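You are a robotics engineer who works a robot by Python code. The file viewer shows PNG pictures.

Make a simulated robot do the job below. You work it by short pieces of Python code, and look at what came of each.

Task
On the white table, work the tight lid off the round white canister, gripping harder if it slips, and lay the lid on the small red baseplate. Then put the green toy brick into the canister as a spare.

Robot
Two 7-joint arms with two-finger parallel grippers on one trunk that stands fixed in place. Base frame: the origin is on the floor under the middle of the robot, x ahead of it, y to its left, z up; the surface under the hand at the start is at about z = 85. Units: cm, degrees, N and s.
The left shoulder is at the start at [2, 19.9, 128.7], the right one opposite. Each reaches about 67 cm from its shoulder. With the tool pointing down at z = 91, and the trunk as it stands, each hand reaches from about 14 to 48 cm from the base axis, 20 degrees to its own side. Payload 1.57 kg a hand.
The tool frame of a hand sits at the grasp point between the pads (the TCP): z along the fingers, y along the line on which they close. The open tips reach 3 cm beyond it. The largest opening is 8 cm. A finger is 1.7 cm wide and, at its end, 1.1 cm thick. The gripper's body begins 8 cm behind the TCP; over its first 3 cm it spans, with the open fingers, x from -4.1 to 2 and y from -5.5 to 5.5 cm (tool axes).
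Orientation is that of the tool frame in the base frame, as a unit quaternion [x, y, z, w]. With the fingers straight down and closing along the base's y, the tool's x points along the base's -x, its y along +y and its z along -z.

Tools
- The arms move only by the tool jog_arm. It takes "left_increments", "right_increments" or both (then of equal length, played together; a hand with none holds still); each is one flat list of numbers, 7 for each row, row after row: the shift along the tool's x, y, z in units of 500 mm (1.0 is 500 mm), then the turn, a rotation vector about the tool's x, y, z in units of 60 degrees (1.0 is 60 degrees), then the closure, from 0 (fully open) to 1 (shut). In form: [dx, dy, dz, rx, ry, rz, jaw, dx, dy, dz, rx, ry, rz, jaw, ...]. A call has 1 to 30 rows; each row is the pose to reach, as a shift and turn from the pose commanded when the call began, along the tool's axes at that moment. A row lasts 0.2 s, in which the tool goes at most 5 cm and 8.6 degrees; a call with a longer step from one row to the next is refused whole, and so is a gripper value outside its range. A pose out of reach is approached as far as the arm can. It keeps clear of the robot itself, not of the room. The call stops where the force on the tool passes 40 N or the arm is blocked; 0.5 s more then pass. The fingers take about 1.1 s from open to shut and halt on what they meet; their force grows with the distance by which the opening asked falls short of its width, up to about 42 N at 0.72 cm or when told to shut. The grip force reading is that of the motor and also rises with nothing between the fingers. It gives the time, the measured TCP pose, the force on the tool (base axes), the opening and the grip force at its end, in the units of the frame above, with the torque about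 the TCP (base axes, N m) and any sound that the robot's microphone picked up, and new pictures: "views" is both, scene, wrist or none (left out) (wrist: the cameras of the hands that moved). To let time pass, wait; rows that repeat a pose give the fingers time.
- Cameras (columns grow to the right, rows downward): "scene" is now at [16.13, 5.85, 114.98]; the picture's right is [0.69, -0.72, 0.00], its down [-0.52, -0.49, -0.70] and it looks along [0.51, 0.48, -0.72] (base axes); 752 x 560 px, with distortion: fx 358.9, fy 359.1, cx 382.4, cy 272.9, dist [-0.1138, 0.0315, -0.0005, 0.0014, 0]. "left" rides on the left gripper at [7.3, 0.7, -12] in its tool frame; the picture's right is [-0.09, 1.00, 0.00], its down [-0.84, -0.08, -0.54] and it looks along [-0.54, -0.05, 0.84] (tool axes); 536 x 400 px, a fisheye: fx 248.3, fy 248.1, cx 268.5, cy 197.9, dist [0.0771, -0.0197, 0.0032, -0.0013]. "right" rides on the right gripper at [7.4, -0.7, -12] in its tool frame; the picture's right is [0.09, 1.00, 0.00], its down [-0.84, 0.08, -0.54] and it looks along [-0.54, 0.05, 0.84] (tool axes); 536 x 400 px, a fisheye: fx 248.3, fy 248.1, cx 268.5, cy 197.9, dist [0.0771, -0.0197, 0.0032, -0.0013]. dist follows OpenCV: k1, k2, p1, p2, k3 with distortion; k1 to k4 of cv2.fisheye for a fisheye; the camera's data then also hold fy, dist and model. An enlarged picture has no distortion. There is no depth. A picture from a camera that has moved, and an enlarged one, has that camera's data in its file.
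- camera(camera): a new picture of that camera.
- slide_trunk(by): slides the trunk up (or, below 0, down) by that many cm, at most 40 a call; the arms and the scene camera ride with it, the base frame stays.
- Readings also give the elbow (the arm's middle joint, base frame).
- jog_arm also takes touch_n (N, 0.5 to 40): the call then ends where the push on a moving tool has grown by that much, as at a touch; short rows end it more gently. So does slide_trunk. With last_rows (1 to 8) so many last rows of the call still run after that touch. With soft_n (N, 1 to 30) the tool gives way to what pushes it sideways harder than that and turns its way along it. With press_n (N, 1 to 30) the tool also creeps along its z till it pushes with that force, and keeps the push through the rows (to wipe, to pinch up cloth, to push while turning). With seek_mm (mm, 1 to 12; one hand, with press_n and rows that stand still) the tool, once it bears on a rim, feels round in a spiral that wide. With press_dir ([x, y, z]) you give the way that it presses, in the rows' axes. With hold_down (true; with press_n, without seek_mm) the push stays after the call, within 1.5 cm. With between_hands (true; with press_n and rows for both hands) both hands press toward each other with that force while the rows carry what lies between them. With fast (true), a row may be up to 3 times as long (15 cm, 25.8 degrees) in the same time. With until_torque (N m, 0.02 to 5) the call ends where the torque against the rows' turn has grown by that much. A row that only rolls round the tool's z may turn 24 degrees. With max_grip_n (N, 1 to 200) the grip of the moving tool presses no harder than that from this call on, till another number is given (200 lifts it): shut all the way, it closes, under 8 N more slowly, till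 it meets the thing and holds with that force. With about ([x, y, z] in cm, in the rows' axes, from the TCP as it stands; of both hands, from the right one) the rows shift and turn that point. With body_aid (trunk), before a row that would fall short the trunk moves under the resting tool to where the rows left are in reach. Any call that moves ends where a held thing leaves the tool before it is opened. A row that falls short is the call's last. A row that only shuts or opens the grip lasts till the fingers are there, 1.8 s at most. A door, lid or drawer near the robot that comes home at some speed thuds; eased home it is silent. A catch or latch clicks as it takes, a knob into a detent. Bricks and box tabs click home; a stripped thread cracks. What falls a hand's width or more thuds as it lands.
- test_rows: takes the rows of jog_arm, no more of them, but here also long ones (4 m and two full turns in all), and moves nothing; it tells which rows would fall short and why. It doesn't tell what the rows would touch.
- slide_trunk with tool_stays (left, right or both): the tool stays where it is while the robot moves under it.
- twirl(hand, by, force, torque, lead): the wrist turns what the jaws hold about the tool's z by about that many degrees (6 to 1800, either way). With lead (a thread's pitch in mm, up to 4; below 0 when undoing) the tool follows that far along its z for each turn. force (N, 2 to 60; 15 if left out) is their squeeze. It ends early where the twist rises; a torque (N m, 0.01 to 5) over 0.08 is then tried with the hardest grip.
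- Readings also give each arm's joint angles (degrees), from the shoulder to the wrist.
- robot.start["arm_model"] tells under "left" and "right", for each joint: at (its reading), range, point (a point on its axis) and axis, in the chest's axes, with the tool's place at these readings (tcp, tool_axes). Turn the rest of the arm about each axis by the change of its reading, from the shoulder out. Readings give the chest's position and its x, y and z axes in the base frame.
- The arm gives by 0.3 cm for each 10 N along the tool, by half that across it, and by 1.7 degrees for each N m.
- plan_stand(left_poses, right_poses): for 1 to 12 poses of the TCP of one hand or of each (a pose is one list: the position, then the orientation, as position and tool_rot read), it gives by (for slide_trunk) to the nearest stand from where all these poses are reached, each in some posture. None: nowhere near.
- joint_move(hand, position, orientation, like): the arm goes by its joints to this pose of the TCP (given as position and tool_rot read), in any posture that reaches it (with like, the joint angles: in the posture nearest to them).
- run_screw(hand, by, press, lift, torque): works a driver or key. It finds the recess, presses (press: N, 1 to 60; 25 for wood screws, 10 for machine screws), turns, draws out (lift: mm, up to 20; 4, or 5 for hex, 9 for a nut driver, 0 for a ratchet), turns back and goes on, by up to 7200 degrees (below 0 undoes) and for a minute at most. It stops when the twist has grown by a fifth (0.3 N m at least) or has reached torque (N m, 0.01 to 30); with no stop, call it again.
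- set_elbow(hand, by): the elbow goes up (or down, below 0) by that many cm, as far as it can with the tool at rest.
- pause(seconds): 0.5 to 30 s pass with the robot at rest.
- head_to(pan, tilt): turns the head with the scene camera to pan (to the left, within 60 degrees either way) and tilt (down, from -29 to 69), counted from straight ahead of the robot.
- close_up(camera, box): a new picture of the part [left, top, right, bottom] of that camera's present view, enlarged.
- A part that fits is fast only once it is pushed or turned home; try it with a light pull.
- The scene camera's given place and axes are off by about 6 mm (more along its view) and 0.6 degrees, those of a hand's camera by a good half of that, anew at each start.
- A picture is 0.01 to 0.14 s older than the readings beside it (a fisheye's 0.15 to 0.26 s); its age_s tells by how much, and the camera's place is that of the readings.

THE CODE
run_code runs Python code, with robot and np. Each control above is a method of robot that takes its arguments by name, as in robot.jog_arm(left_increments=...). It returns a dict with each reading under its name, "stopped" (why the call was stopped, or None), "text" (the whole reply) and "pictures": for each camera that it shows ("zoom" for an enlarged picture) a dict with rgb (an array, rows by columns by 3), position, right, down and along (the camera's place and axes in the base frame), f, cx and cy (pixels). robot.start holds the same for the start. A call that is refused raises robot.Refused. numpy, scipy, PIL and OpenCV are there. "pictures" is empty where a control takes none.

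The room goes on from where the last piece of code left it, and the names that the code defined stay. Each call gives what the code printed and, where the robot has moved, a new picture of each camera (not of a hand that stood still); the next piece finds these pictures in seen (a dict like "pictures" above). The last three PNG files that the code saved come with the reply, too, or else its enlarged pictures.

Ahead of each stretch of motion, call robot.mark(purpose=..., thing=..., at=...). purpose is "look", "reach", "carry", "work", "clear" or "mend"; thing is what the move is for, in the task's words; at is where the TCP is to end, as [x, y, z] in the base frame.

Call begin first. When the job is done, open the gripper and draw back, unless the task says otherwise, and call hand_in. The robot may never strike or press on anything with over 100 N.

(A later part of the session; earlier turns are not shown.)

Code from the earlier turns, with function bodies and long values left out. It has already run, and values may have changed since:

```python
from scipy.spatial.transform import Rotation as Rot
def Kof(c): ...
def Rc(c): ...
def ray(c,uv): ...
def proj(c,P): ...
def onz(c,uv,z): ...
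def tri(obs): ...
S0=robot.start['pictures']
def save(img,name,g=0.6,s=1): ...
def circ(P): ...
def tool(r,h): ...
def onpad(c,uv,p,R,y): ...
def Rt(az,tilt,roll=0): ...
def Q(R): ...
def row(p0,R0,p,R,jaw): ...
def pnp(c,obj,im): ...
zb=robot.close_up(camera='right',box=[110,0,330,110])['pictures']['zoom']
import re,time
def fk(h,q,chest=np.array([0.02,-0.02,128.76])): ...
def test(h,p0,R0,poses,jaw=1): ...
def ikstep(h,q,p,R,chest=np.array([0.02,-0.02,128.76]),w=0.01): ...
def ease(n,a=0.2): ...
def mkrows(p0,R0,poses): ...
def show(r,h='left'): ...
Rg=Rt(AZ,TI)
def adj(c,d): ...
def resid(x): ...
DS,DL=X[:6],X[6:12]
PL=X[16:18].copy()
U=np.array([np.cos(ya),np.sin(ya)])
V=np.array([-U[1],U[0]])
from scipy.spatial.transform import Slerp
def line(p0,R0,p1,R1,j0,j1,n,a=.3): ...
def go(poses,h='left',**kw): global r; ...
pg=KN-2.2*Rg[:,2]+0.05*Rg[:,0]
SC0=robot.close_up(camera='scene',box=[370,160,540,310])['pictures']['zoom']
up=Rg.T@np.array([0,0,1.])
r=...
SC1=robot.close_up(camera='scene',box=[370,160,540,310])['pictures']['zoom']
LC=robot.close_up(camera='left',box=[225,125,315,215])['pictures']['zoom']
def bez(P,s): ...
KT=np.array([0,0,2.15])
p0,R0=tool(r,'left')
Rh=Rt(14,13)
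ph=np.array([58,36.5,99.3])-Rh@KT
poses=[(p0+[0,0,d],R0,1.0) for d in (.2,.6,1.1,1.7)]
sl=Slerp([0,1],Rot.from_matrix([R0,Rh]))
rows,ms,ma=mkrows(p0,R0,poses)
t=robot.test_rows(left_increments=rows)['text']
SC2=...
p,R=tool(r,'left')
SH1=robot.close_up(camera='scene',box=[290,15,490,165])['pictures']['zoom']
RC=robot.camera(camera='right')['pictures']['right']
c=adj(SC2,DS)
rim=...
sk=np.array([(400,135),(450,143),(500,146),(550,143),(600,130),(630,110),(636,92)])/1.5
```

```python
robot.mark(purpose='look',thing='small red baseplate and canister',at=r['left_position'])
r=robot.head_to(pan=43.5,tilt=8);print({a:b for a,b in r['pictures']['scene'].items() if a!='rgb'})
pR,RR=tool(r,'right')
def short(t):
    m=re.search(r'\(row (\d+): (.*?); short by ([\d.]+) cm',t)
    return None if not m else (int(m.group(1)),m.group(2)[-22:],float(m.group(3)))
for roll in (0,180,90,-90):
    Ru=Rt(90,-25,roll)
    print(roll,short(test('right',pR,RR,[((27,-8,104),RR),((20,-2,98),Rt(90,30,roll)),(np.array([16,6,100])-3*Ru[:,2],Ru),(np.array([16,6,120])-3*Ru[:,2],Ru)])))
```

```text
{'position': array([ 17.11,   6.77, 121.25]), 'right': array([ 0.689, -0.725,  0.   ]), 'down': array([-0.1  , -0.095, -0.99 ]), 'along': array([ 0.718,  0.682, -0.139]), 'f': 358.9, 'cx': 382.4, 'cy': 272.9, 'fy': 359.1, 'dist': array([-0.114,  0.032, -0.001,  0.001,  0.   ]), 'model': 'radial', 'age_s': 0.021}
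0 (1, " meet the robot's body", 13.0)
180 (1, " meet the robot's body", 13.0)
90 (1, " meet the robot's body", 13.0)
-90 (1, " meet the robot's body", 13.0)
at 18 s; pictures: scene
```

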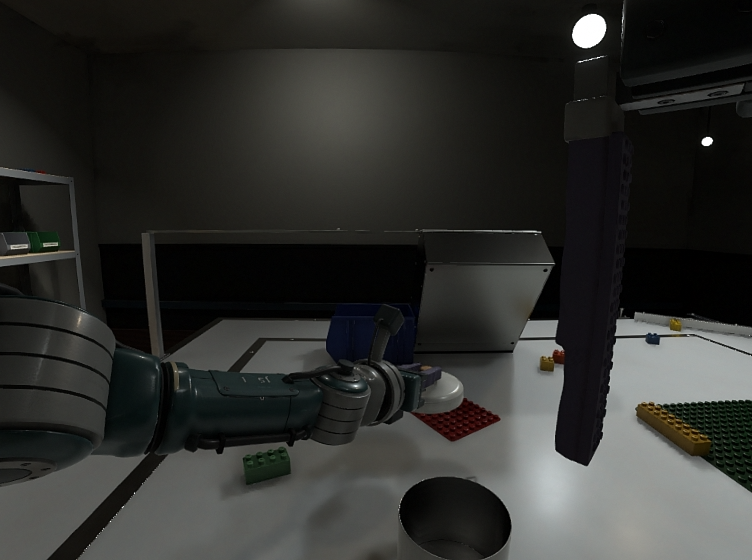

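```python
print(r['text'])
p,R=tool(r,'left')
Ru=Rt(-90,-20,0)
for (x,y) in [(16,6),(14,3),(12,6),(10,8),(10,3),(8,0),(6,5),(5,12)]:
    print(x,y,short(test('left',p,R,[((35,25,99),Rt(-45,13)),(np.array([x,y,104])-3*Ru[:,2],Ru),(np.array([x,y,124])-3*Ru[:,2],Ru)])))
```

```text
t: 17.8
left_position: [56.02, 35.8, 99.76]
left_tool_rot: [0.776, 0.095, 0.619, -0.074]
left_force: [-0.5, 0.1, -1.1]
left_ft_torque: [0.0, -0.01, 0.02]
left_grip_width: 1.91
left_finger_force: 42.5
left_joint angles: [34.1, 32.8, -39.0, 54.1, -50.8, -20.1, -76.8]
left_elbow: [15.59, 31.7, 112.62]
right_position: [29.1, 4.7, 116.64]
right_tool_rot: [-0.002, 1.0, 0.0, 0.0]
right_force: [-0.4, 0.0, 0.8]
right_ft_torque: [0.03, -0.02, 0.01]
right_grip_width: 8.0
right_finger_force: 0.2
right_joint angles: [94.4, -2.3, -73.9, 84.3, -87.0, 106.3, -92.4]
right_elbow: [25.73, -16.36, 131.26]
trunk travel left (down, up): [-66.2, 57.8]
chest position: [0.02, -0.02, 128.76]
chest axes: [[1.0, 0.0, -0.0001], [0.0, 1.0, 0.0], [0.0001, 0.0, 1.0]]
head pan, tilt: [43.5, 8.0]
stops so far: 1
16 6 (3, " meet the robot's body", 7.6)
14 3 (3, " meet the robot's body", 7.6)
12 6 (3, " meet the robot's body", 7.7)
10 8 (3, " meet the robot's body", 7.7)
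10 3 (3, " meet the robot's body", 13.8)
8 0 (3, " meet the robot's body", 15.3)
6 5 (3, " meet the robot's body", 10.1)
5 12 (3, " meet the robot's body", 5.9)
at 18 s; pictures: scene
```

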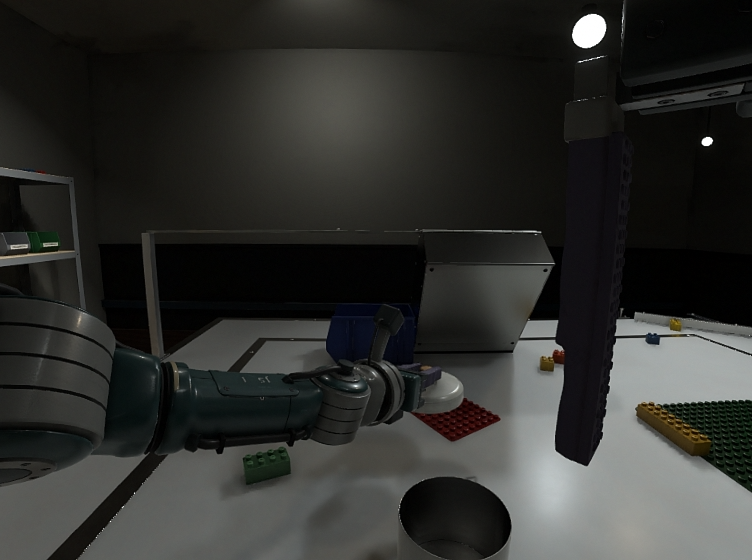

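```python
nn=np.array([.706,.708])
for z in (85,83):
    e=onz(zb,np.array([(128,803),(470,408),(803,50)])/1.5,z);print(e.round(1).tolist(),e[:,:2]@nn)
for (x,y) in [(17,-2),(15,0),(13,2),(12,3),(11,4),(10,5),(8,7),(4,11),(0,15),(11.5,2)]:
    print(x,y,round(nn@[x,y],1),short(test('left',p,R,[((35,25,99),Rt(-45,13)),(np.array([x,y,100])-3*Ru[:,2],Ru),(np.array([x,y,124])-3*Ru[:,2],Ru)])))
```

```text
[[44.7, -27.8, 85.0], [19.6, -3.2, 85.0], [5.8, 11.2, 85.0]] [11.847 11.561 12.038]
[[45.7, -29.3, 83.0], [19.4, -3.5, 83.0], [5.0, 11.6, 83.0]] [11.558 11.259 11.757]
17 -2 10.6 (3, " meet the robot's body", 7.3)
15 0 10.6 (3, " meet the robot's body", 7.5)
13 2 10.6 (3, " meet the robot's body", 15.3)
12 3 10.6 (3, " meet the robot's body", 13.7)
11 4 10.6 (3, " meet the robot's body", 8.2)
10 5 10.6 (3, " meet the robot's body", 8.5)
8 7 10.6 (3, " meet the robot's body", 8.7)
4 11 10.6 (3, " meet the robot's body", 7.2)
0 15 10.6 (3, '(1 is at the shoulder)', 9.3)
11.5 2 9.5 (3, " meet the robot's body", 15.5)
at 18 s; pictures: scene
```

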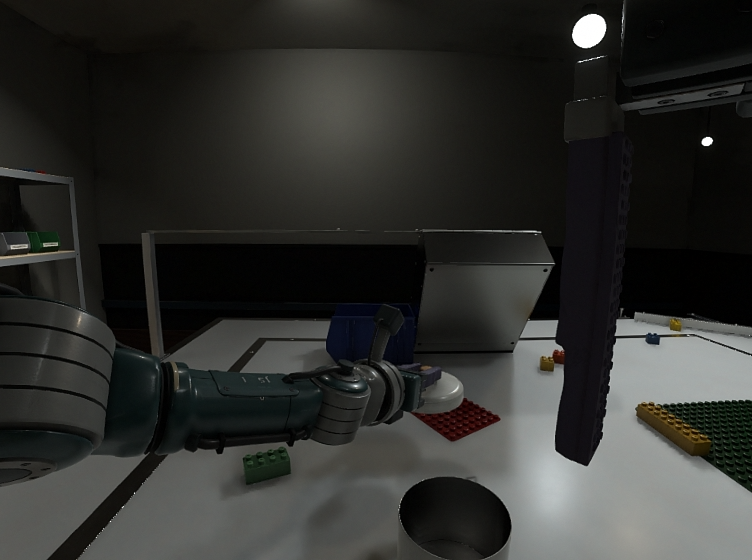

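```python
for z in (110.5,112.5):
  for x in (8,10,12,13,14,14.5,15,16):
    s_=short(test('left',p,R,[((35,25,99),Rt(-45,13)),(np.array([x,12,z])-3*Ru[:,2],Ru),(np.array([x,-4,z])-3*Ru[:,2],Ru)]))
    print(z,x,s_,None if not s_ else round(-4+s_[2],1))
for y in (-1,1,2,3):
    s_=short(test('left',p,R,[((35,25,99),Rt(-45,13)),(np.array([19,y,111])-3*Ru[:,2],Ru),(np.array([9,y,111])-3*Ru[:,2],Ru)]))
    print('y',y,s_,None if not s_ else round(9+s_[2],1))
```

```text
110.5 8 (3, " meet the robot's body", 7.2) 3.2
110.5 10 (3, " meet the robot's body", 7.2) 3.2
110.5 12 (3, " meet the robot's body", 7.2) 3.2
110.5 13 (3, " meet the robot's body", 6.9) 2.9
110.5 14 (3, " meet the robot's body", 6.2) 2.2
110.5 14.5 (3, " meet the robot's body", 5.3) 1.3
110.5 15 (3, " meet the robot's body", 1.1) -2.9
110.5 16 None None
112.5 8 (3, " meet the robot's body", 7.2) 3.2
112.5 10 (3, " meet the robot's body", 7.2) 3.2
112.5 12 (3, " meet the robot's body", 7.2) 3.2
112.5 13 (3, " meet the robot's body", 6.9) 2.9
112.5 14 (3, " meet the robot's body", 6.3) 2.3
112.5 14.5 (3, " meet the robot's body", 5.4) 1.4
112.5 15 (3, " meet the robot's body", 1.6) -2.4
112.5 16 None None
y -1 (3, " meet the robot's body", 5.9) 14.9
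y 1 (3, " meet the robot's body", 5.8) 14.8
y 2 (3, " meet the robot's body", 5.4) 14.4
y 3 (3, " meet the robot's body", 3.9) 12.9
at 18 s; pictures: scene
```

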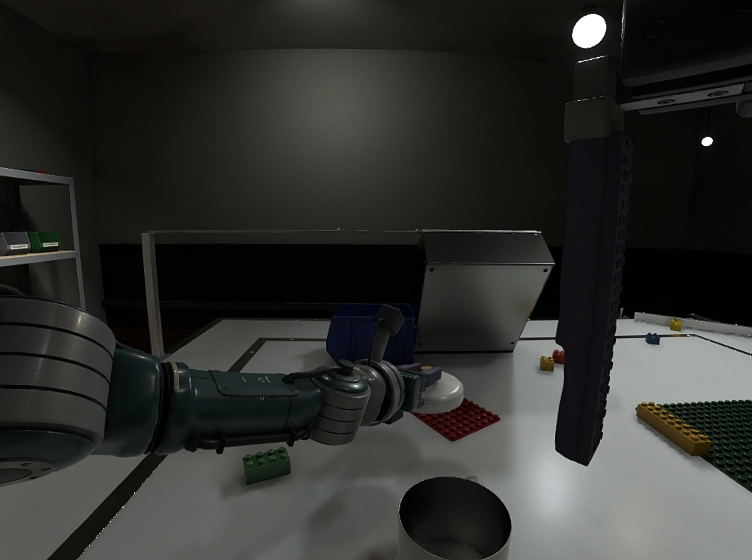

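```python
q=np.array(r['left_joint angles'])
for d in range(2,30,2):
    ch=np.array([0.02,-0.02,128.76-d]);q,e=ikstep('left',q,p,R,ch)
    if d in (10,18,28): print(d,q.round(0),fk('left',q,ch)[2][3].round(1))
print(test('right',pR,RR,[(pR+[0,0,4],RR),(pR+[0,0,10],RR)],0))
t=test('left',p,R,[(p+[0,0,28],R)]);print(t)
if t.startswith('every'):
    robot.mark(purpose='carry',thing='lid to the small red baseplate',at=p.tolist())
    r=robot.slide_trunk(by=-18,tool_stays='left');print(r['text'])
```

```text
10 [  43.   49.  -51.   80.  -12.  -36. -100.] [ 14.9  36.7 107.4]
18 [  54.   56.  -53.   89.    6.  -44. -112.] [ 15.3  38.5 103.1]
28 [  70.   56.  -52.   91.   24.  -54. -128.] [16.6 38.7 97.1]
right hand would fall short: row 1, 2 (row 1: the arm would meet the robot's body; short by 1.9 cm and 0.0 degrees; the last pose is in reach with the trunk moved by 10.0 cm; with body_aid the robot looks for a place from which the rows are in reach)
every row is in reach
t: 20.9
left_position: [56.03, 35.88, 99.82]
left_tool_rot: [0.776, 0.095, 0.619, -0.075]
left_force: [0.8, -1.0, 0.3]
left_ft_torque: [0.01, 0.02, 0.02]
left_grip_width: 1.91
left_finger_force: 41.7
left_joint angles: [53.7, 55.3, -52.3, 88.7, 5.7, -43.5, -113.0]
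left_elbow: [15.11, 38.41, 103.44]
right_position: [29.13, 4.68, 98.64]
right_tool_rot: [-0.002, 1.0, 0.0, 0.0]
right_force: [-0.1, 0.2, -1.1]
right_ft_torque: [-0.03, 0.03, -0.01]
right_grip_width: 8.0
right_finger_force: 0.1
right_joint angles: [94.2, -2.3, -74.0, 84.5, -87.2, 106.1, -92.3]
right_elbow: [25.54, -16.35, 113.76]
trunk travel left (down, up): [-48.2, 75.8]
chest position: [-0.01, 0.02, 110.96]
chest axes: [[1.0, 0.0, 0.0], [0.0, 1.0, 0.0], [0.0, 0.0, 1.0]]
head pan, tilt: [43.5, 8.0]
stops so far: 1
at 21 s; pictures: scene, right
```

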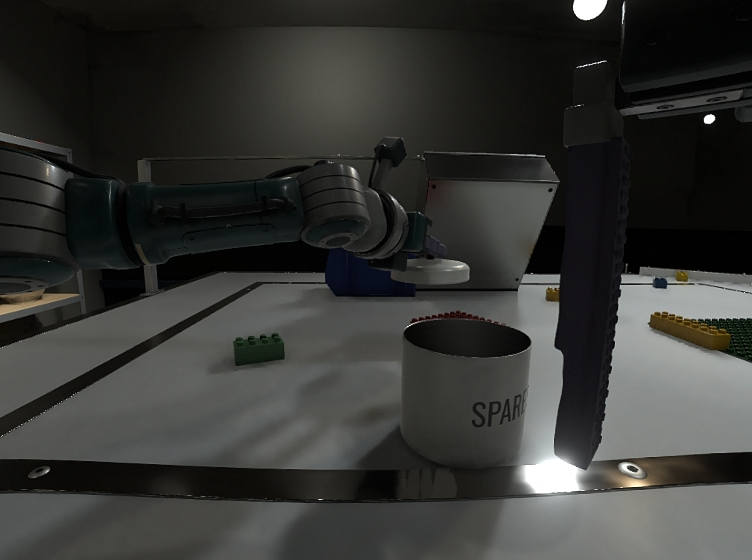

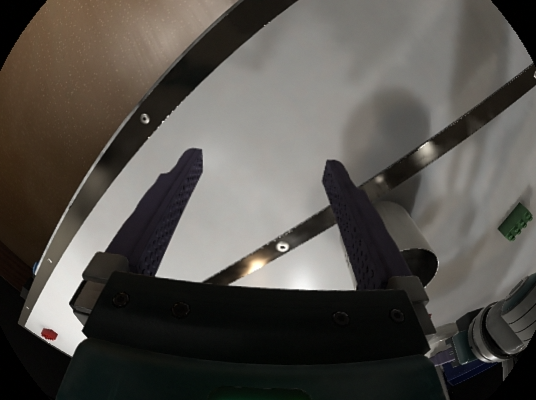

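```python
print('screw',tri([(seen['right'],(282.5,246.5)),(adj(seen['scene'],DS),(631,469)),(adj(S0['scene'],DS),(555,305)),(adj(S0['left'],DL),(142,218))]))
r=robot.slide_trunk(by=-8.6,tool_stays='left');print(r['text'])
p,R=tool(r,'left')
for ti in (13,12):
  for u in (-5.6,-5.4,-5.2,-5.0,-4.6):
    k=np.r_[PL+u*U-.1*V,89.5];az=np.degrees(np.arctan2(k[1]-19.87,k[0]-2.02));Rp=Rt(az,ti)
    q,e=ikstep('left',np.array(r['left_joint angles']),k-Rp@KT,Rp,np.array(r['chest position']),w=0.001)
    print(ti,u,k,round(az,1),short(test('left',p,R,[(k-Rp@KT,Rp)])),q.round(0),round(e,2))
```

```text
screw (array([46.71 ,  8.652, 84.964]), [np.float64(0.43238913195612216), np.float64(0.29580007467293323), np.float64(0.17858479676658795), np.float64(0.1655453835028582)])
t: 22.8
left_position: [56.0, 35.91, 99.93]
left_tool_rot: [0.777, 0.095, 0.618, -0.074]
left_force: [0.4, -0.5, -1.0]
left_ft_torque: [0.0, 0.02, -0.01]
left_grip_width: 1.91
left_finger_force: 42.1
left_joint angles: [68.3, 56.7, -52.6, 90.9, 22.1, -52.2, -126.4]
left_elbow: [16.33, 38.62, 98.23]
right_position: [29.1, 4.51, 90.12]
right_tool_rot: [-0.001, 1.0, 0.0, 0.0]
right_force: [0.1, -0.3, 0.6]
right_ft_torque: [-0.01, -0.01, 0.04]
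right_grip_width: 8.0
right_finger_force: 0.0
right_joint angles: [94.8, -2.1, -73.9, 84.5, -86.7, 106.2, -92.3]
right_elbow: [25.68, -16.34, 104.66]
trunk travel left (down, up): [-39.6, 84.4]
chest position: [-0.07, 0.08, 101.95]
chest axes: [[1.0, 0.0, -0.0001], [0.0, 1.0, -0.0001], [0.0001, 0.0001, 1.0]]
head pan, tilt: [43.5, 8.0]
stops so far: 1
13 -5.6 [66.584 40.898 89.5  ] 18.0 None [  73.   29.  -57.   27.   12.  -16. -129.] 0.0
13 -5.4 [66.778 40.851 89.5  ] 18.0 None [  74.   27.  -58.   23.   14.  -14. -131.] 0.0
13 -5.2 [66.973 40.803 89.5  ] 17.9 (1, 'the arm is stretched', 0.5) [  77.   24.  -59.   15.   19.  -11. -136.] 0.01
13 -5.0 [67.167 40.756 89.5  ] 17.8 (1, 'the arm is stretched', 0.7) [  77.   23.  -59.   13.   22.   -9. -138.] 0.17
13 -4.6 [67.555 40.661 89.5  ] 17.6 (1, 'the arm is stretched', 1.0) [  77.   23.  -59.   13.   22.   -9. -139.] 0.51
12 -5.6 [66.584 40.898 89.5  ] 18.0 None [  72.   29.  -55.   27.    8.  -16. -126.] 0.0
12 -5.4 [66.778 40.851 89.5  ] 18.0 None [  73.   27.  -56.   23.    9.  -14. -127.] 0.0
12 -5.2 [66.973 40.803 89.5  ] 17.9 (1, 'the arm is stretched', 0.5) [  75.   24.  -57.   17.   12.  -10. -130.] 0.01
12 -5.0 [67.167 40.756 89.5  ] 17.8 (1, 'the arm is stretched', 0.6) [  77.   23.  -58.   13.   15.   -8. -132.] 0.15
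12 -4.6 [67.555 40.661 89.5  ] 17.6 (1, 'the arm is stretched', 1.0) [  77.   23.  -57.   13.   15.   -8. -133.] 0.48
at 23 s; pictures: scene, right
```

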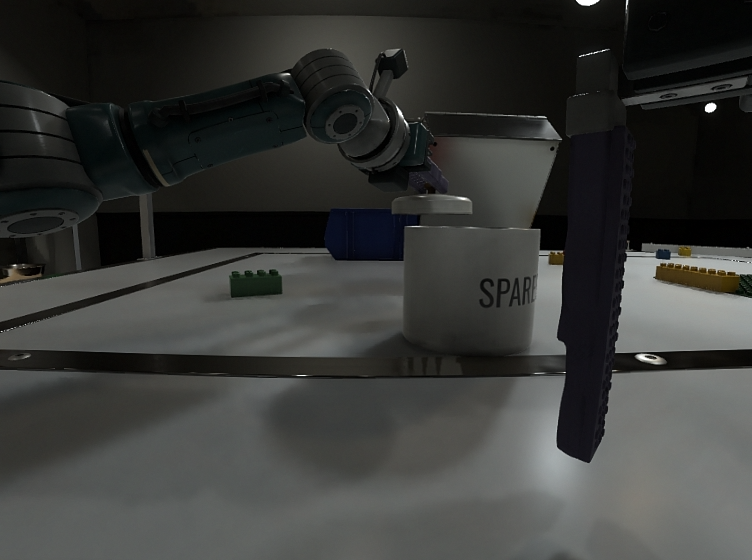

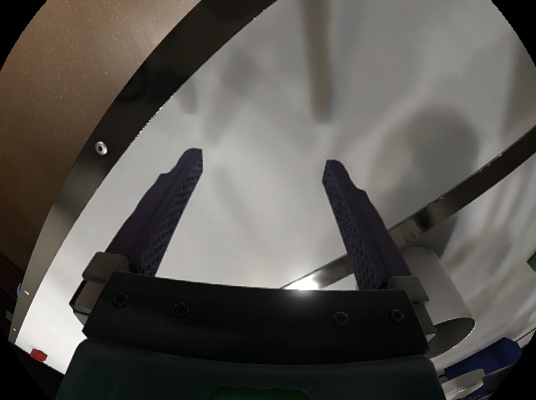

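```python
rlow=r
SL=robot.close_up(camera='scene',box=[375,150,490,236])['pictures']['zoom'];save(SL['rgb'],'s0.png',.6,2)
LL=robot.close_up(camera='left',box=[185,130,365,310])['pictures']['zoom'];save(LL['rgb'],'s1.png',.6,2)
SBk=robot.close_up(camera='scene',box=[215,252,299,315])['pictures']['zoom'];save(SBk['rgb'],'s2.png',.6,1)
```

```text
at 23 s; pictures: s0.png, s1.png, s2.png
```

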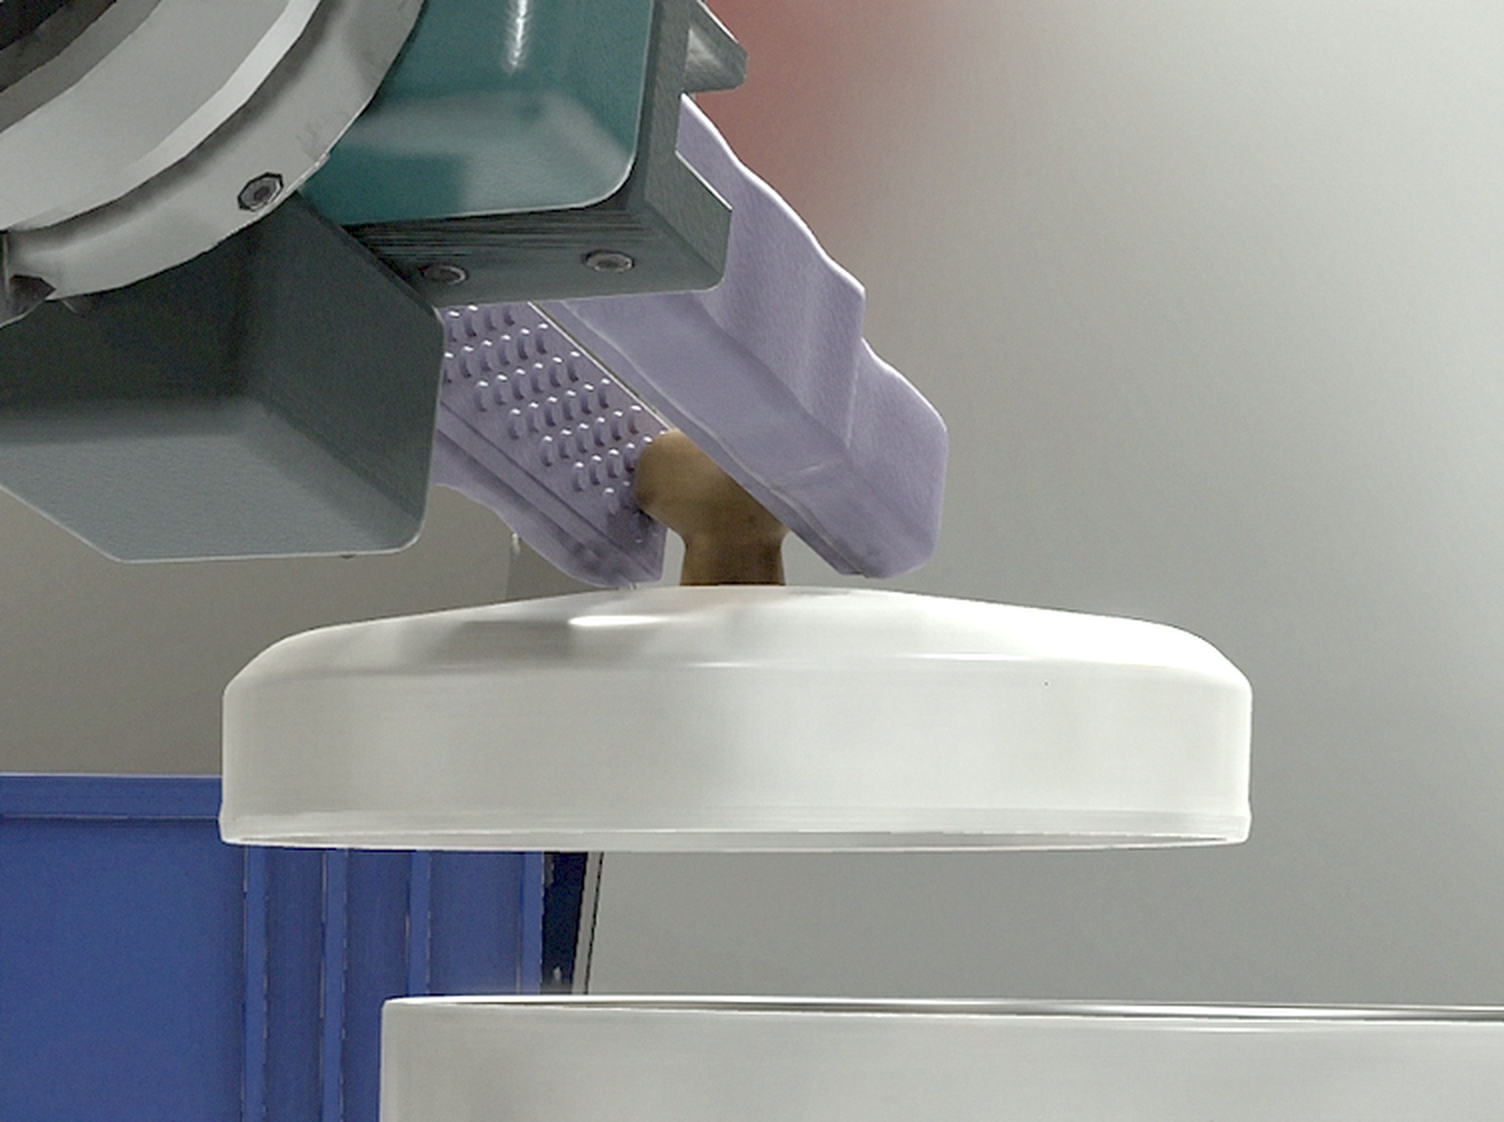

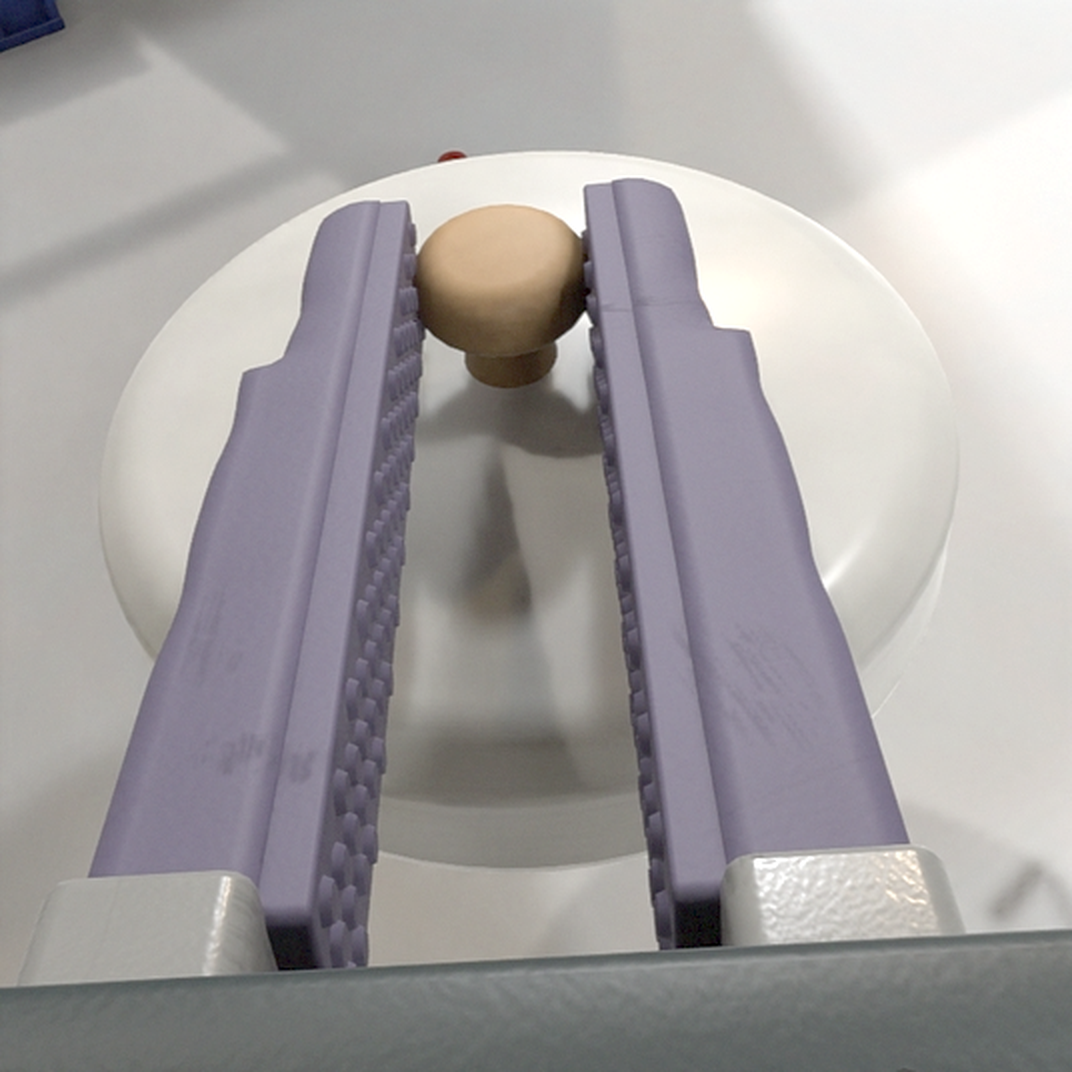

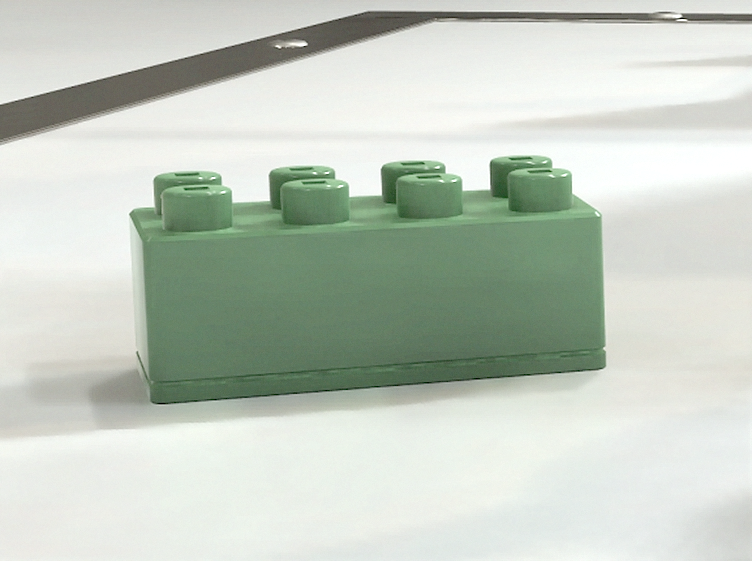

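```python
p,R=tool(r,'left')
k=np.r_[PL-5.35*U-.05*V,90.3];Rp=Rt(18,13);pt=k-Rp@KT
sl=Slerp([0,1],Rot.from_matrix([R,Rp]))
poses=[(bez([p,p+[6,3.5,-3],pt+[-.6,-.2,2.0],pt],s),sl(min(1,s)).as_matrix(),1.0) for s in ease(18,.45)]
rows,ms,ma=mkrows(p,R,poses);t=robot.test_rows(left_increments=rows)['text'];print(ms,ma,t)
robot.mark(purpose='carry',thing='lid to the small red baseplate',at=(pt-[0,0,.8]).tolist())
go(poses);print(r['text'][-250:])
p,R=tool(r,'left');kk=p+R@KT;print('knob',kk,(kk[:2]-PL)@U,(kk[:2]-PL)@V)
LL=robot.close_up(camera='left',box=[175,90,395,310])['pictures']['zoom'];save(LL['rgb'],'s1.png',.6,2)
for i,j in ((0,0),(1,0),(2,0),(7,0),(0,7),(7,7)): print(i,j,proj(adj(LL,DL),np.r_[PL+(i-3.5)*1.6*U+(j-3.5)*1.6*V,85.68])*2)
```

```text
1.48 0.42 every row is in reach
t 26.8 stopped None
  left_position [64.84, 40.03, 90.66]
  left_tool_rot [0.772, 0.123, 0.616, -0.099]
  left_force [-0.4, -0.5, -0.4]
  left_ft_torque [0.01, 0.03, -0.01]
  left_grip_width 1.91
  left_finger_force 42.2
  left_joint angles [75.1, 26.6, -56.8, 22.5, 14.4, -14.7, -132.3]
  left_elbow [24.06, 28.55, 97.73]
  left joints allow a turn about the tool's z of [120.0, -360.0]
  chest position [-0.07, 0.09, 101.97]
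  aim [64.846 40.24  90.784] [ 0.773  0.122  0.615 -0.097]
s allow a turn about the tool's z of: [120.0, -360.0]
trunk travel left (down, up): [-39.6, 84.4]
chest position: [-0.07, 0.09, 101.97]
chest axes: [[1.0, 0.0, -0.0001], [0.0, 1.0, 0.0], [0.0001, 0.0, 1.0]]
head pan, tilt: [43.5, 8.0]
stops so far: 1
knob [66.832 40.684 90.183] -5.308579453707741 -0.2490488747137841
0 0 [765.987 762.492]
1 0 [798.51  687.825]
2 0 [827.84  620.489]
7 0 [939.81  363.428]
0 7 [220.223 539.574]
7 7 [490.13  258.718]
at 27 s; pictures: scene, left, s1.png
```

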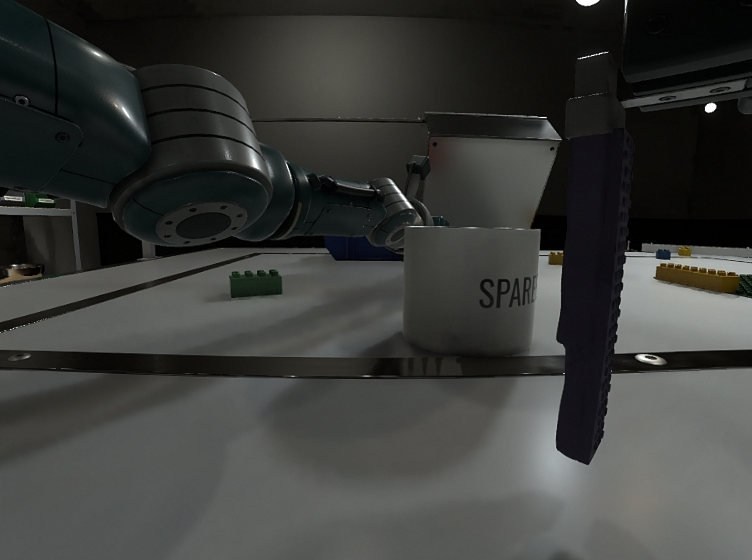

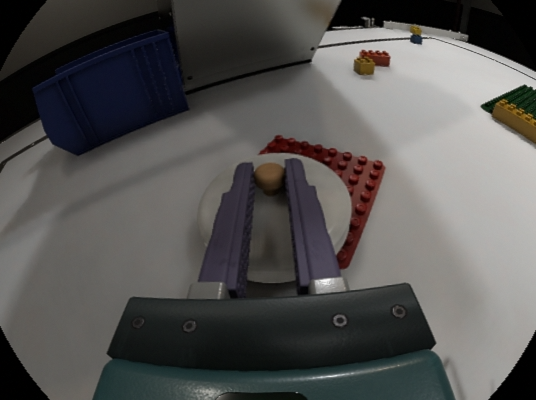

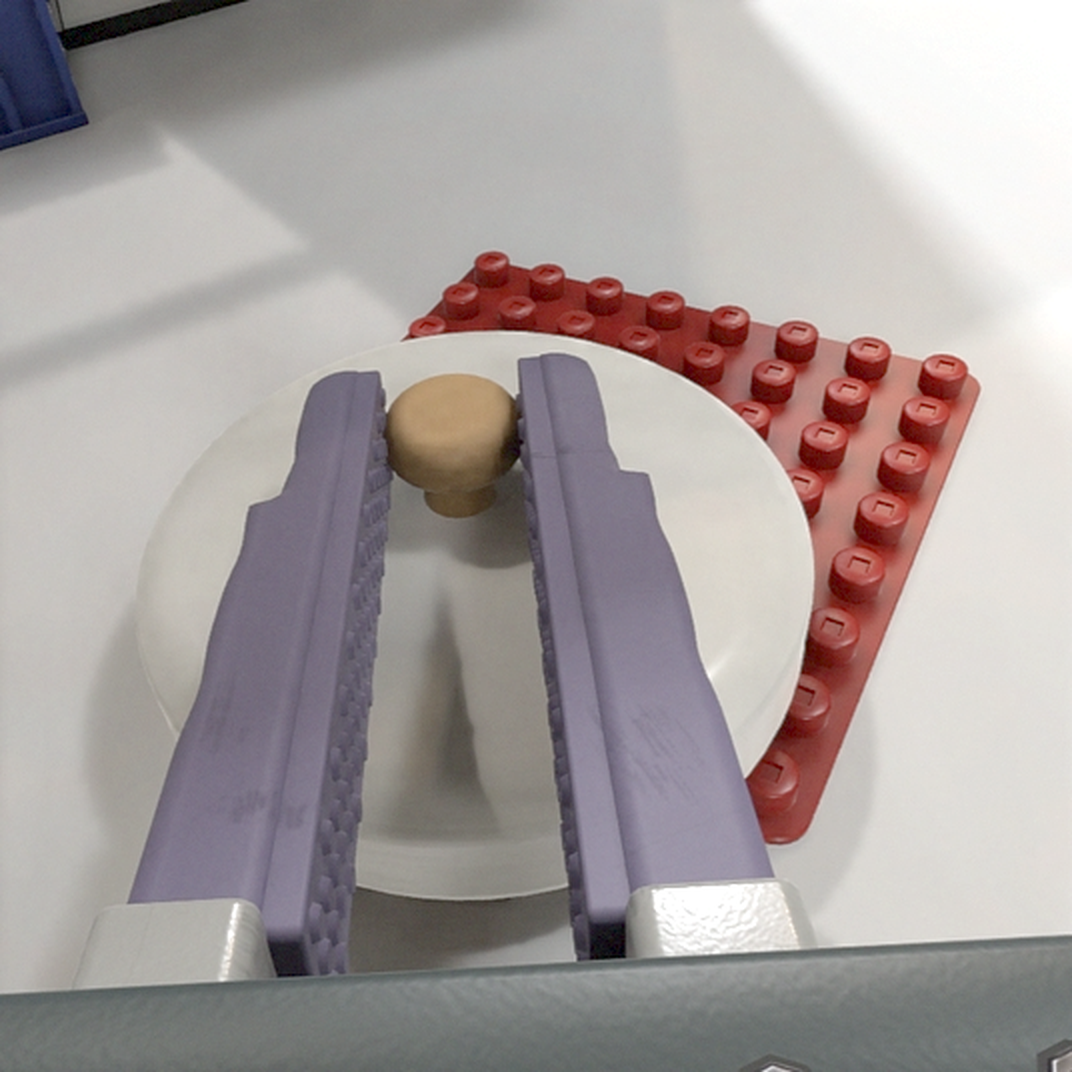

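```python
rh2=r;c=adj(LL,DL)
s3={(0,0):(772,773),(1,0):(804,696),(2,0):(833,628),(3,0):(859,566),(4,0):(883,510),(5,0):(906,458),(6,0):(927,411),(7,0):(945,368),(7,1):(870,351),(7,2):(799,334),(7,3):(731,319),(7,4):(667,303),(7,5):(605,289),(7,6):(547,275),(7,7):(491,262),(6,1):(848,392),(6,2):(774,374),(5,1):(824,437)}
o=np.array([[(i-3.5)*1.6,(j-3.5)*1.6,0] for i,j in s3]);Pc,Rpl,e=pnp(c,o,np.array(list(s3.values()))/2.);print(Pc,Rpl,e)
def plate_xy(c,uv,Pc,Rpl,h):
    o=Rpl.T@(c['position']-Pc);d=ray(c,uv)@Rpl;return o+d*((h-o[2])/d[:,2])[:,None]
p,R=tool(r,'left');print('knob by FK in plate',Rpl.T@(p+R@np.array([0,-.1,2.15])-Pc))
for h in (4.3,4.5,4.7): print(h,plate_xy(c,np.array([(453,430)])/2,Pc,Rpl,h))
sk=np.array([(358,883),(400,894),(460,900),(520,897),(568,888),(748,778),(780,735),(800,680)])/2
for h in (.4,.6,.8): print('rim',h,circ(plate_xy(c,sk,Pc,Rpl,h)))
tp=np.array([(137,610),(150,685),(178,733),(160,520),(365,838),(460,853),(555,843),(814,580),(800,505),(803,660)])/2
for h in (1.9,2.1,2.3): print('top',h,circ(plate_xy(c,tp,Pc,Rpl,h)))
```

```text
[71.869 39.569 85.702] [[ 0.971  0.238  0.002]
 [-0.238  0.971  0.001]
 [-0.002 -0.001  1.   ]] 0.24364900428171174
knob by FK in plate [-5.218 -0.039  4.474]
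4.3 [[-4.779  0.209  4.3  ]]
4.5 [[-4.974  0.073  4.5  ]]
4.7 [[-5.169 -0.063  4.7  ]]
rim 0.4 (array([-4.841,  0.058]), np.float64(5.597841306583554), np.float64(0.011792038809902726))
rim 0.6 (array([-4.982, -0.039]), np.float64(5.520627358574579), np.float64(0.011629385061480885))
rim 0.8 (array([-5.124, -0.136]), np.float64(5.443413410565611), np.float64(0.011466731313058844))
top 1.9 (array([-4.87 ,  0.109]), np.float64(5.633940725684797), np.float64(0.031812302323742464))
top 2.1 (array([-5.027, -0.   ]), np.float64(5.547261779849572), np.float64(0.03132286571724003))
top 2.3 (array([-5.184, -0.109]), np.float64(5.460582834014342), np.float64(0.030833429110737713))
at 27 s; pictures: none, as the robot has not moved
```

```python
PL=Pc[:2].copy();U=Rpl[:2,0].copy();V=Rpl[:2,1].copy()
dn=Rp.T@np.array([0,0,-1.])
rows=[]
for d in (.15,.3,.42,.52,.6,.67,.73,.78): rows+=[*(dn*d/50),0,0,0,1.0]
rows=[float(v) for v in rows];print(robot.test_rows(left_increments=rows)['text'])
r=robot.jog_arm(left_increments=rows,touch_n=3);show(r);print(r['text'][-150:])
LL=robot.close_up(camera='left',box=[175,90,395,310])['pictures']['zoom'];save(LL['rgb'],'s1.png',.6,2)
```

```text
every row is in reach
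t 29.3 stopped stopped in row 8 (left hand): the force on the tool changed by as much as was asked; the commanded pose now lies on the row's line, as far along as the tool got
  left_position [64.98, 40.06, 90.03]
  left_tool_rot [0.771, 0.122, 0.618, -0.097]
  left_force [0.2, 0.1, -0.3]
  left_ft_torque [-0.05, 0.02, 0.02]
  left_grip_width 1.91
  left_finger_force 41.5
  left_joint angles [76.6, 23.0, -58.1, 13.9, 16.6, -9.7, -134.0]
  left_elbow [24.59, 27.28, 98.28]
  left joints allow a turn about the tool's z of [120.0, -340.0]
  chest position [0.07, -0.04, 102.21]
 row 8 (left hand): the force on the tool changed by as much as was asked; the commanded pose now lies on the row's line, as far along as the tool got
at 29 s; pictures: scene, left, s1.png
```

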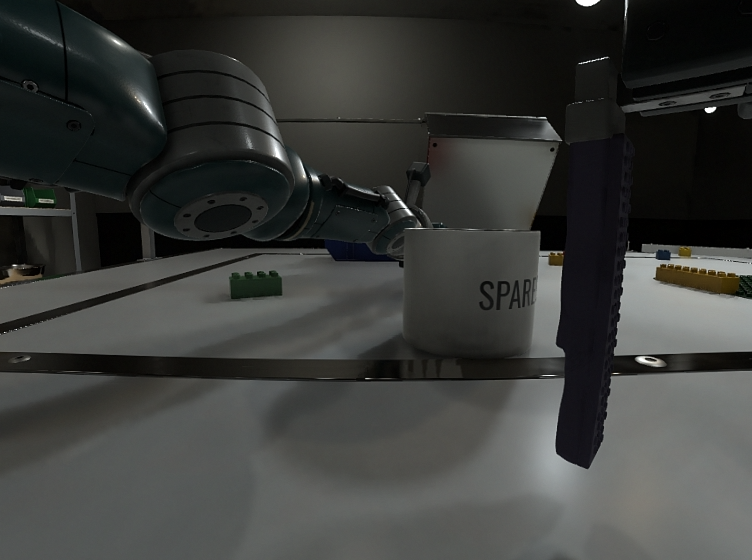

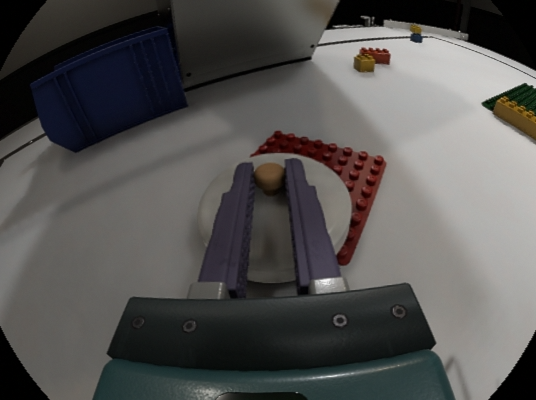

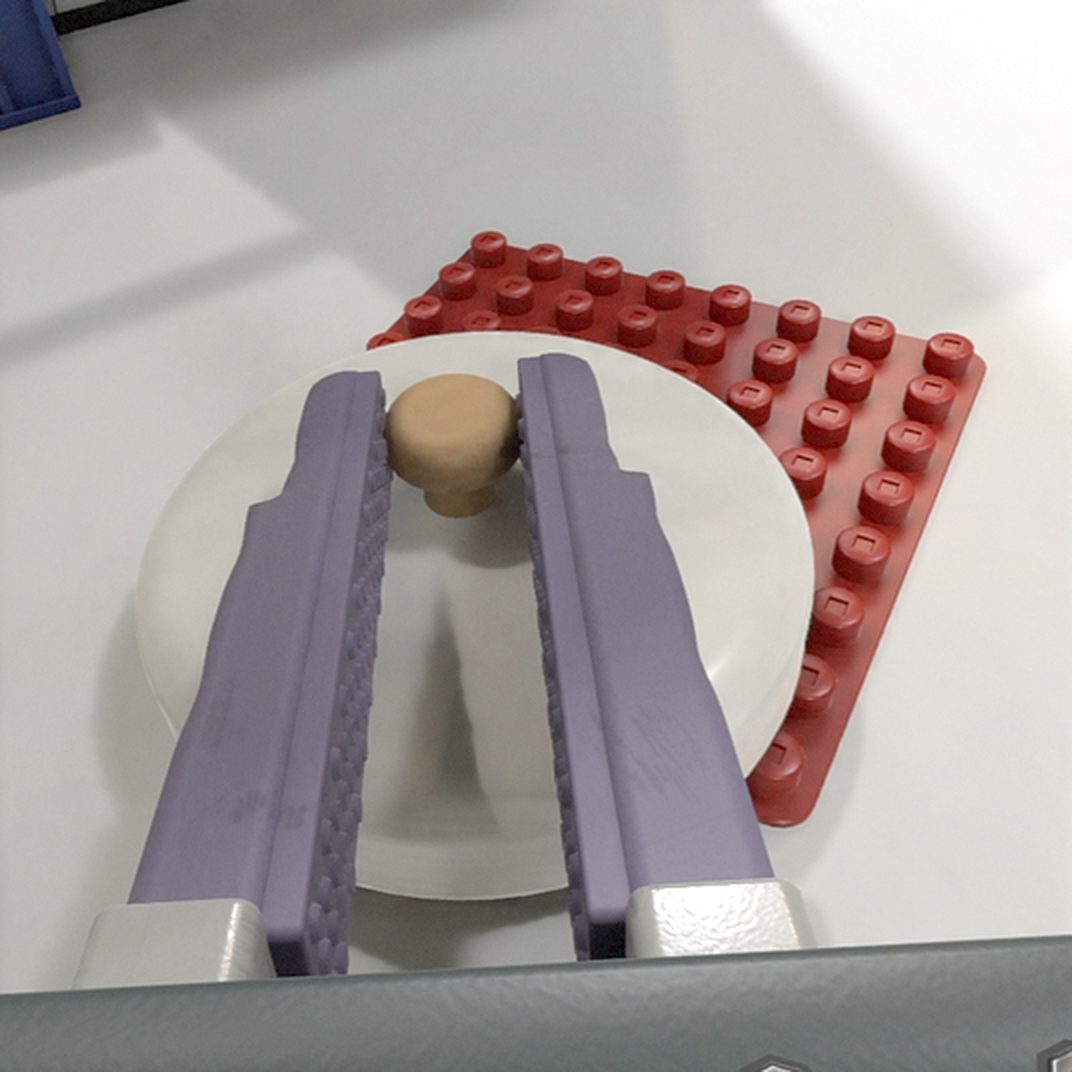

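```python
p,R=tool(r,'left');C0=PL-4.88*U
robot.mark(purpose='clear',thing='lid on the small red baseplate',at=p.tolist())
r=robot.jog_arm(left_increments=[0,0,0,0,0,0,0.44]);show(r)
LO=robot.close_up(camera='left',box=[175,90,395,310])['pictures']['zoom'];save(LO['rgb'],'s0.png',.6,2)
p,R=tool(r,'left');T0=p+3*R[:,2]
Rs=Rt(8,18);h=np.array([np.cos(np.radians(8)),np.sin(np.radians(8))])
T1=np.r_[C0-5.25*h-1.1*U,86.9];T2=np.r_[PL-5.25*h,86.92]
sl=Slerp([0,1],Rot.from_matrix([R,Rs]));poses=[]
for s in ease(12,.35):
    Rk=sl(min(1,s)).as_matrix();T=bez([T0,np.r_[.45*T0[:2]+.55*T1[:2]+[0,-.6],90.1],np.r_[T1[:2]-.6*h,89.6],T1],s);poses.append((T-3*Rk[:,2],Rk,.44))
    print(T.round(1),[round(np.linalg.norm((T+y*Rk[:,1])[:2]-C0),1) for y in (-2.25,2.25)])
rows,ms,ma=mkrows(p,R,poses+[(T2-3*Rs[:,2],Rs,.44)]);t=robot.test_rows(left_increments=rows)['text'];print(ms,ma,t)
```

```text
t 30.7 stopped None
  left_position [65.0, 40.04, 90.26]
  left_tool_rot [0.771, 0.123, 0.618, -0.098]
  left_force [0.7, 0.3, 0.7]
  left_mean force [0.09, 0.05, -0.06]
  left_ft_torque [0.02, 0.01, 0.0]
  left_grip_width 4.44
  left_finger_force 0.1
  left_joint angles [76.6, 23.2, -58.2, 14.2, 16.8, -9.9, -134.1]
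  left_elbow [24.59, 27.57, 98.15]
  left joints allow a turn about the tool's z of [120.0, -340.0]
  chest position [0.06, -0.05, 102.21]
[67.6 40.9 89.6] [np.float64(2.3), np.float64(2.3)]
[67.1 40.8 89.7] [np.float64(2.3), np.float64(2.2)]
[66.2 40.6 89.8] [np.float64(2.6), np.float64(2.3)]
[65.1 40.4 89.8] [np.float64(3.2), np.float64(2.9)]
[63.8 40.3 89.7] [np.float64(4.3), np.float64(3.8)]
[62.7 40.2 89.5] [np.float64(5.2), np.float64(4.8)]
[61.8 40.2 89.1] [np.float64(6.1), np.float64(5.6)]
[61.1 40.2 88.5] [np.float64(6.6), np.float64(6.2)]
[60.9 40.2 87.9] [np.float64(6.9), np.float64(6.5)]
[60.8 40.2 87.4] [np.float64(6.9), np.float64(6.6)]
[60.8 40.3 87. ] [np.float64(6.8), np.float64(6.6)]
[60.9 40.3 86.9] [np.float64(6.8), np.float64(6.5)]
5.98 1.47 every row is in reach
at 31 s; pictures: scene, left, s0.png
```

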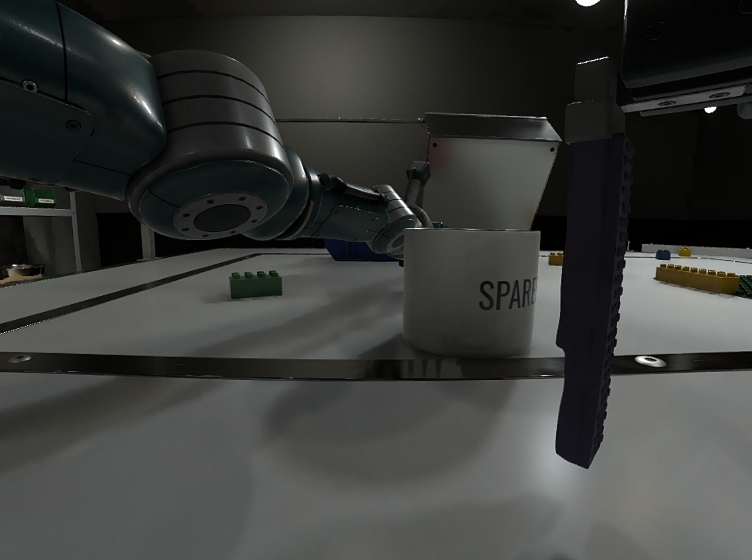

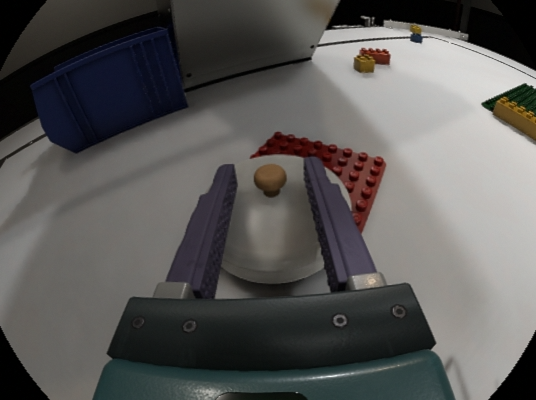

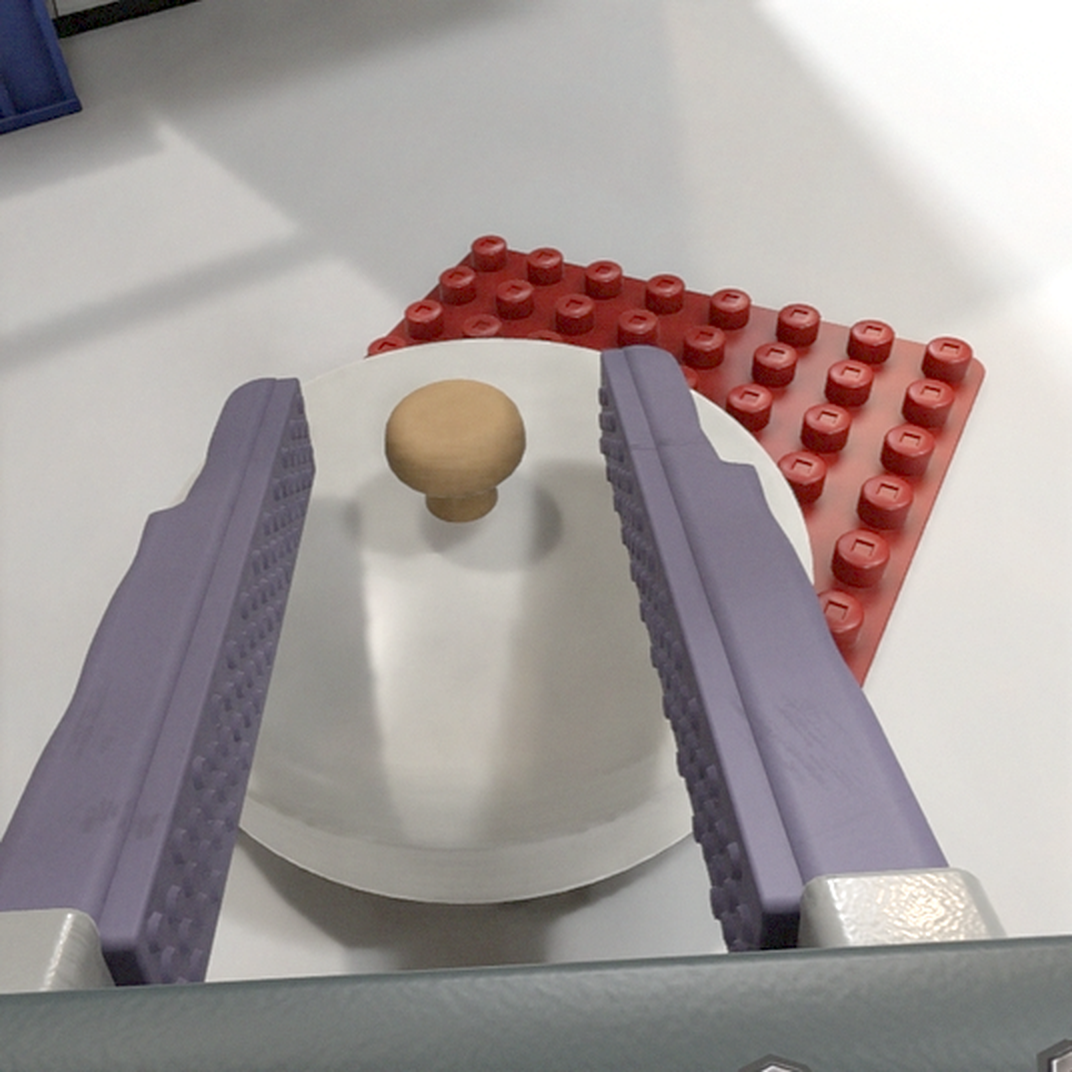

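```python
def sim(poses,q=None,ch=None,every=3):
    q=np.array(r['left_joint angles']) if q is None else q;ch=np.array(r['chest position']) if ch is None else ch;zs=[]
    for i,ps in enumerate(poses):
        q,e=ikstep('left',q,ps[0],ps[1],ch);J=fk('left',q,ch)[2];zs.append(J[3][2])
        if i%every==every-1 or i==len(poses)-1: print(i,q.round(0),round(e,2),'elbow',J[3].round(1),'wrist',J[5].round(1))
    return q,min(zs)
q,zm=sim(poses)
if zm>92.5:
    robot.mark(purpose='reach',thing='rim of the lid on the small red baseplate',at=poses[-1][0].tolist())
    go(poses)
    LO=robot.close_up(camera='left',box=[175,60,395,280])['pictures']['zoom'];save(LO['rgb'],'s0.png',.6,2)
```

```text
2 [  68.   36.  -55.   44.   12.  -24. -128.] 0.01 elbow [21.7 32.2 95.9] wrist [43.9 33.9 95.3]
5 [  62.   49.  -55.   66.   18.  -30. -127.] 0.0 elbow [18.  36.6 95.4] wrist [40.1 35.  95.8]
8 [  59.   55.  -58.   71.   25.  -27. -130.] 0.0 elbow [16.1 38.3 95.6] wrist [38.2 36.5 95. ]
11 [  60.   55.  -60.   69.   28.  -24. -132.] 0.0 elbow [16.1 38.3 95.6] wrist [38.3 37.1 94.3]
t 31.4 stopped stopped in row 2 (right hand): the arm was blocked (arm near the robot's body); the commanded pose is now the measured one
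  left_position [64.9, 40.0, 90.19]
  left_tool_rot [0.771, 0.124, 0.617, -0.099]
  left_force [0.3, 0.6, -0.1]
  left_ft_torque [0.04, 0.01, 0.02]
  left_grip_width 4.44
  left_finger_force 0.1
  left_joint angles [76.1, 23.9, -58.4, 16.0, 14.9, -10.8, -131.8]
  left_elbow [24.49, 27.34, 98.09]
  left joints allow a turn about the tool's z of [120.0, -360.0]
  chest position [0.07, -0.06, 102.24]
  aim [58.037 39.867 87.827] [ 0.807  0.056  0.586 -0.041]
at 31 s; pictures: scene, s0.png
```

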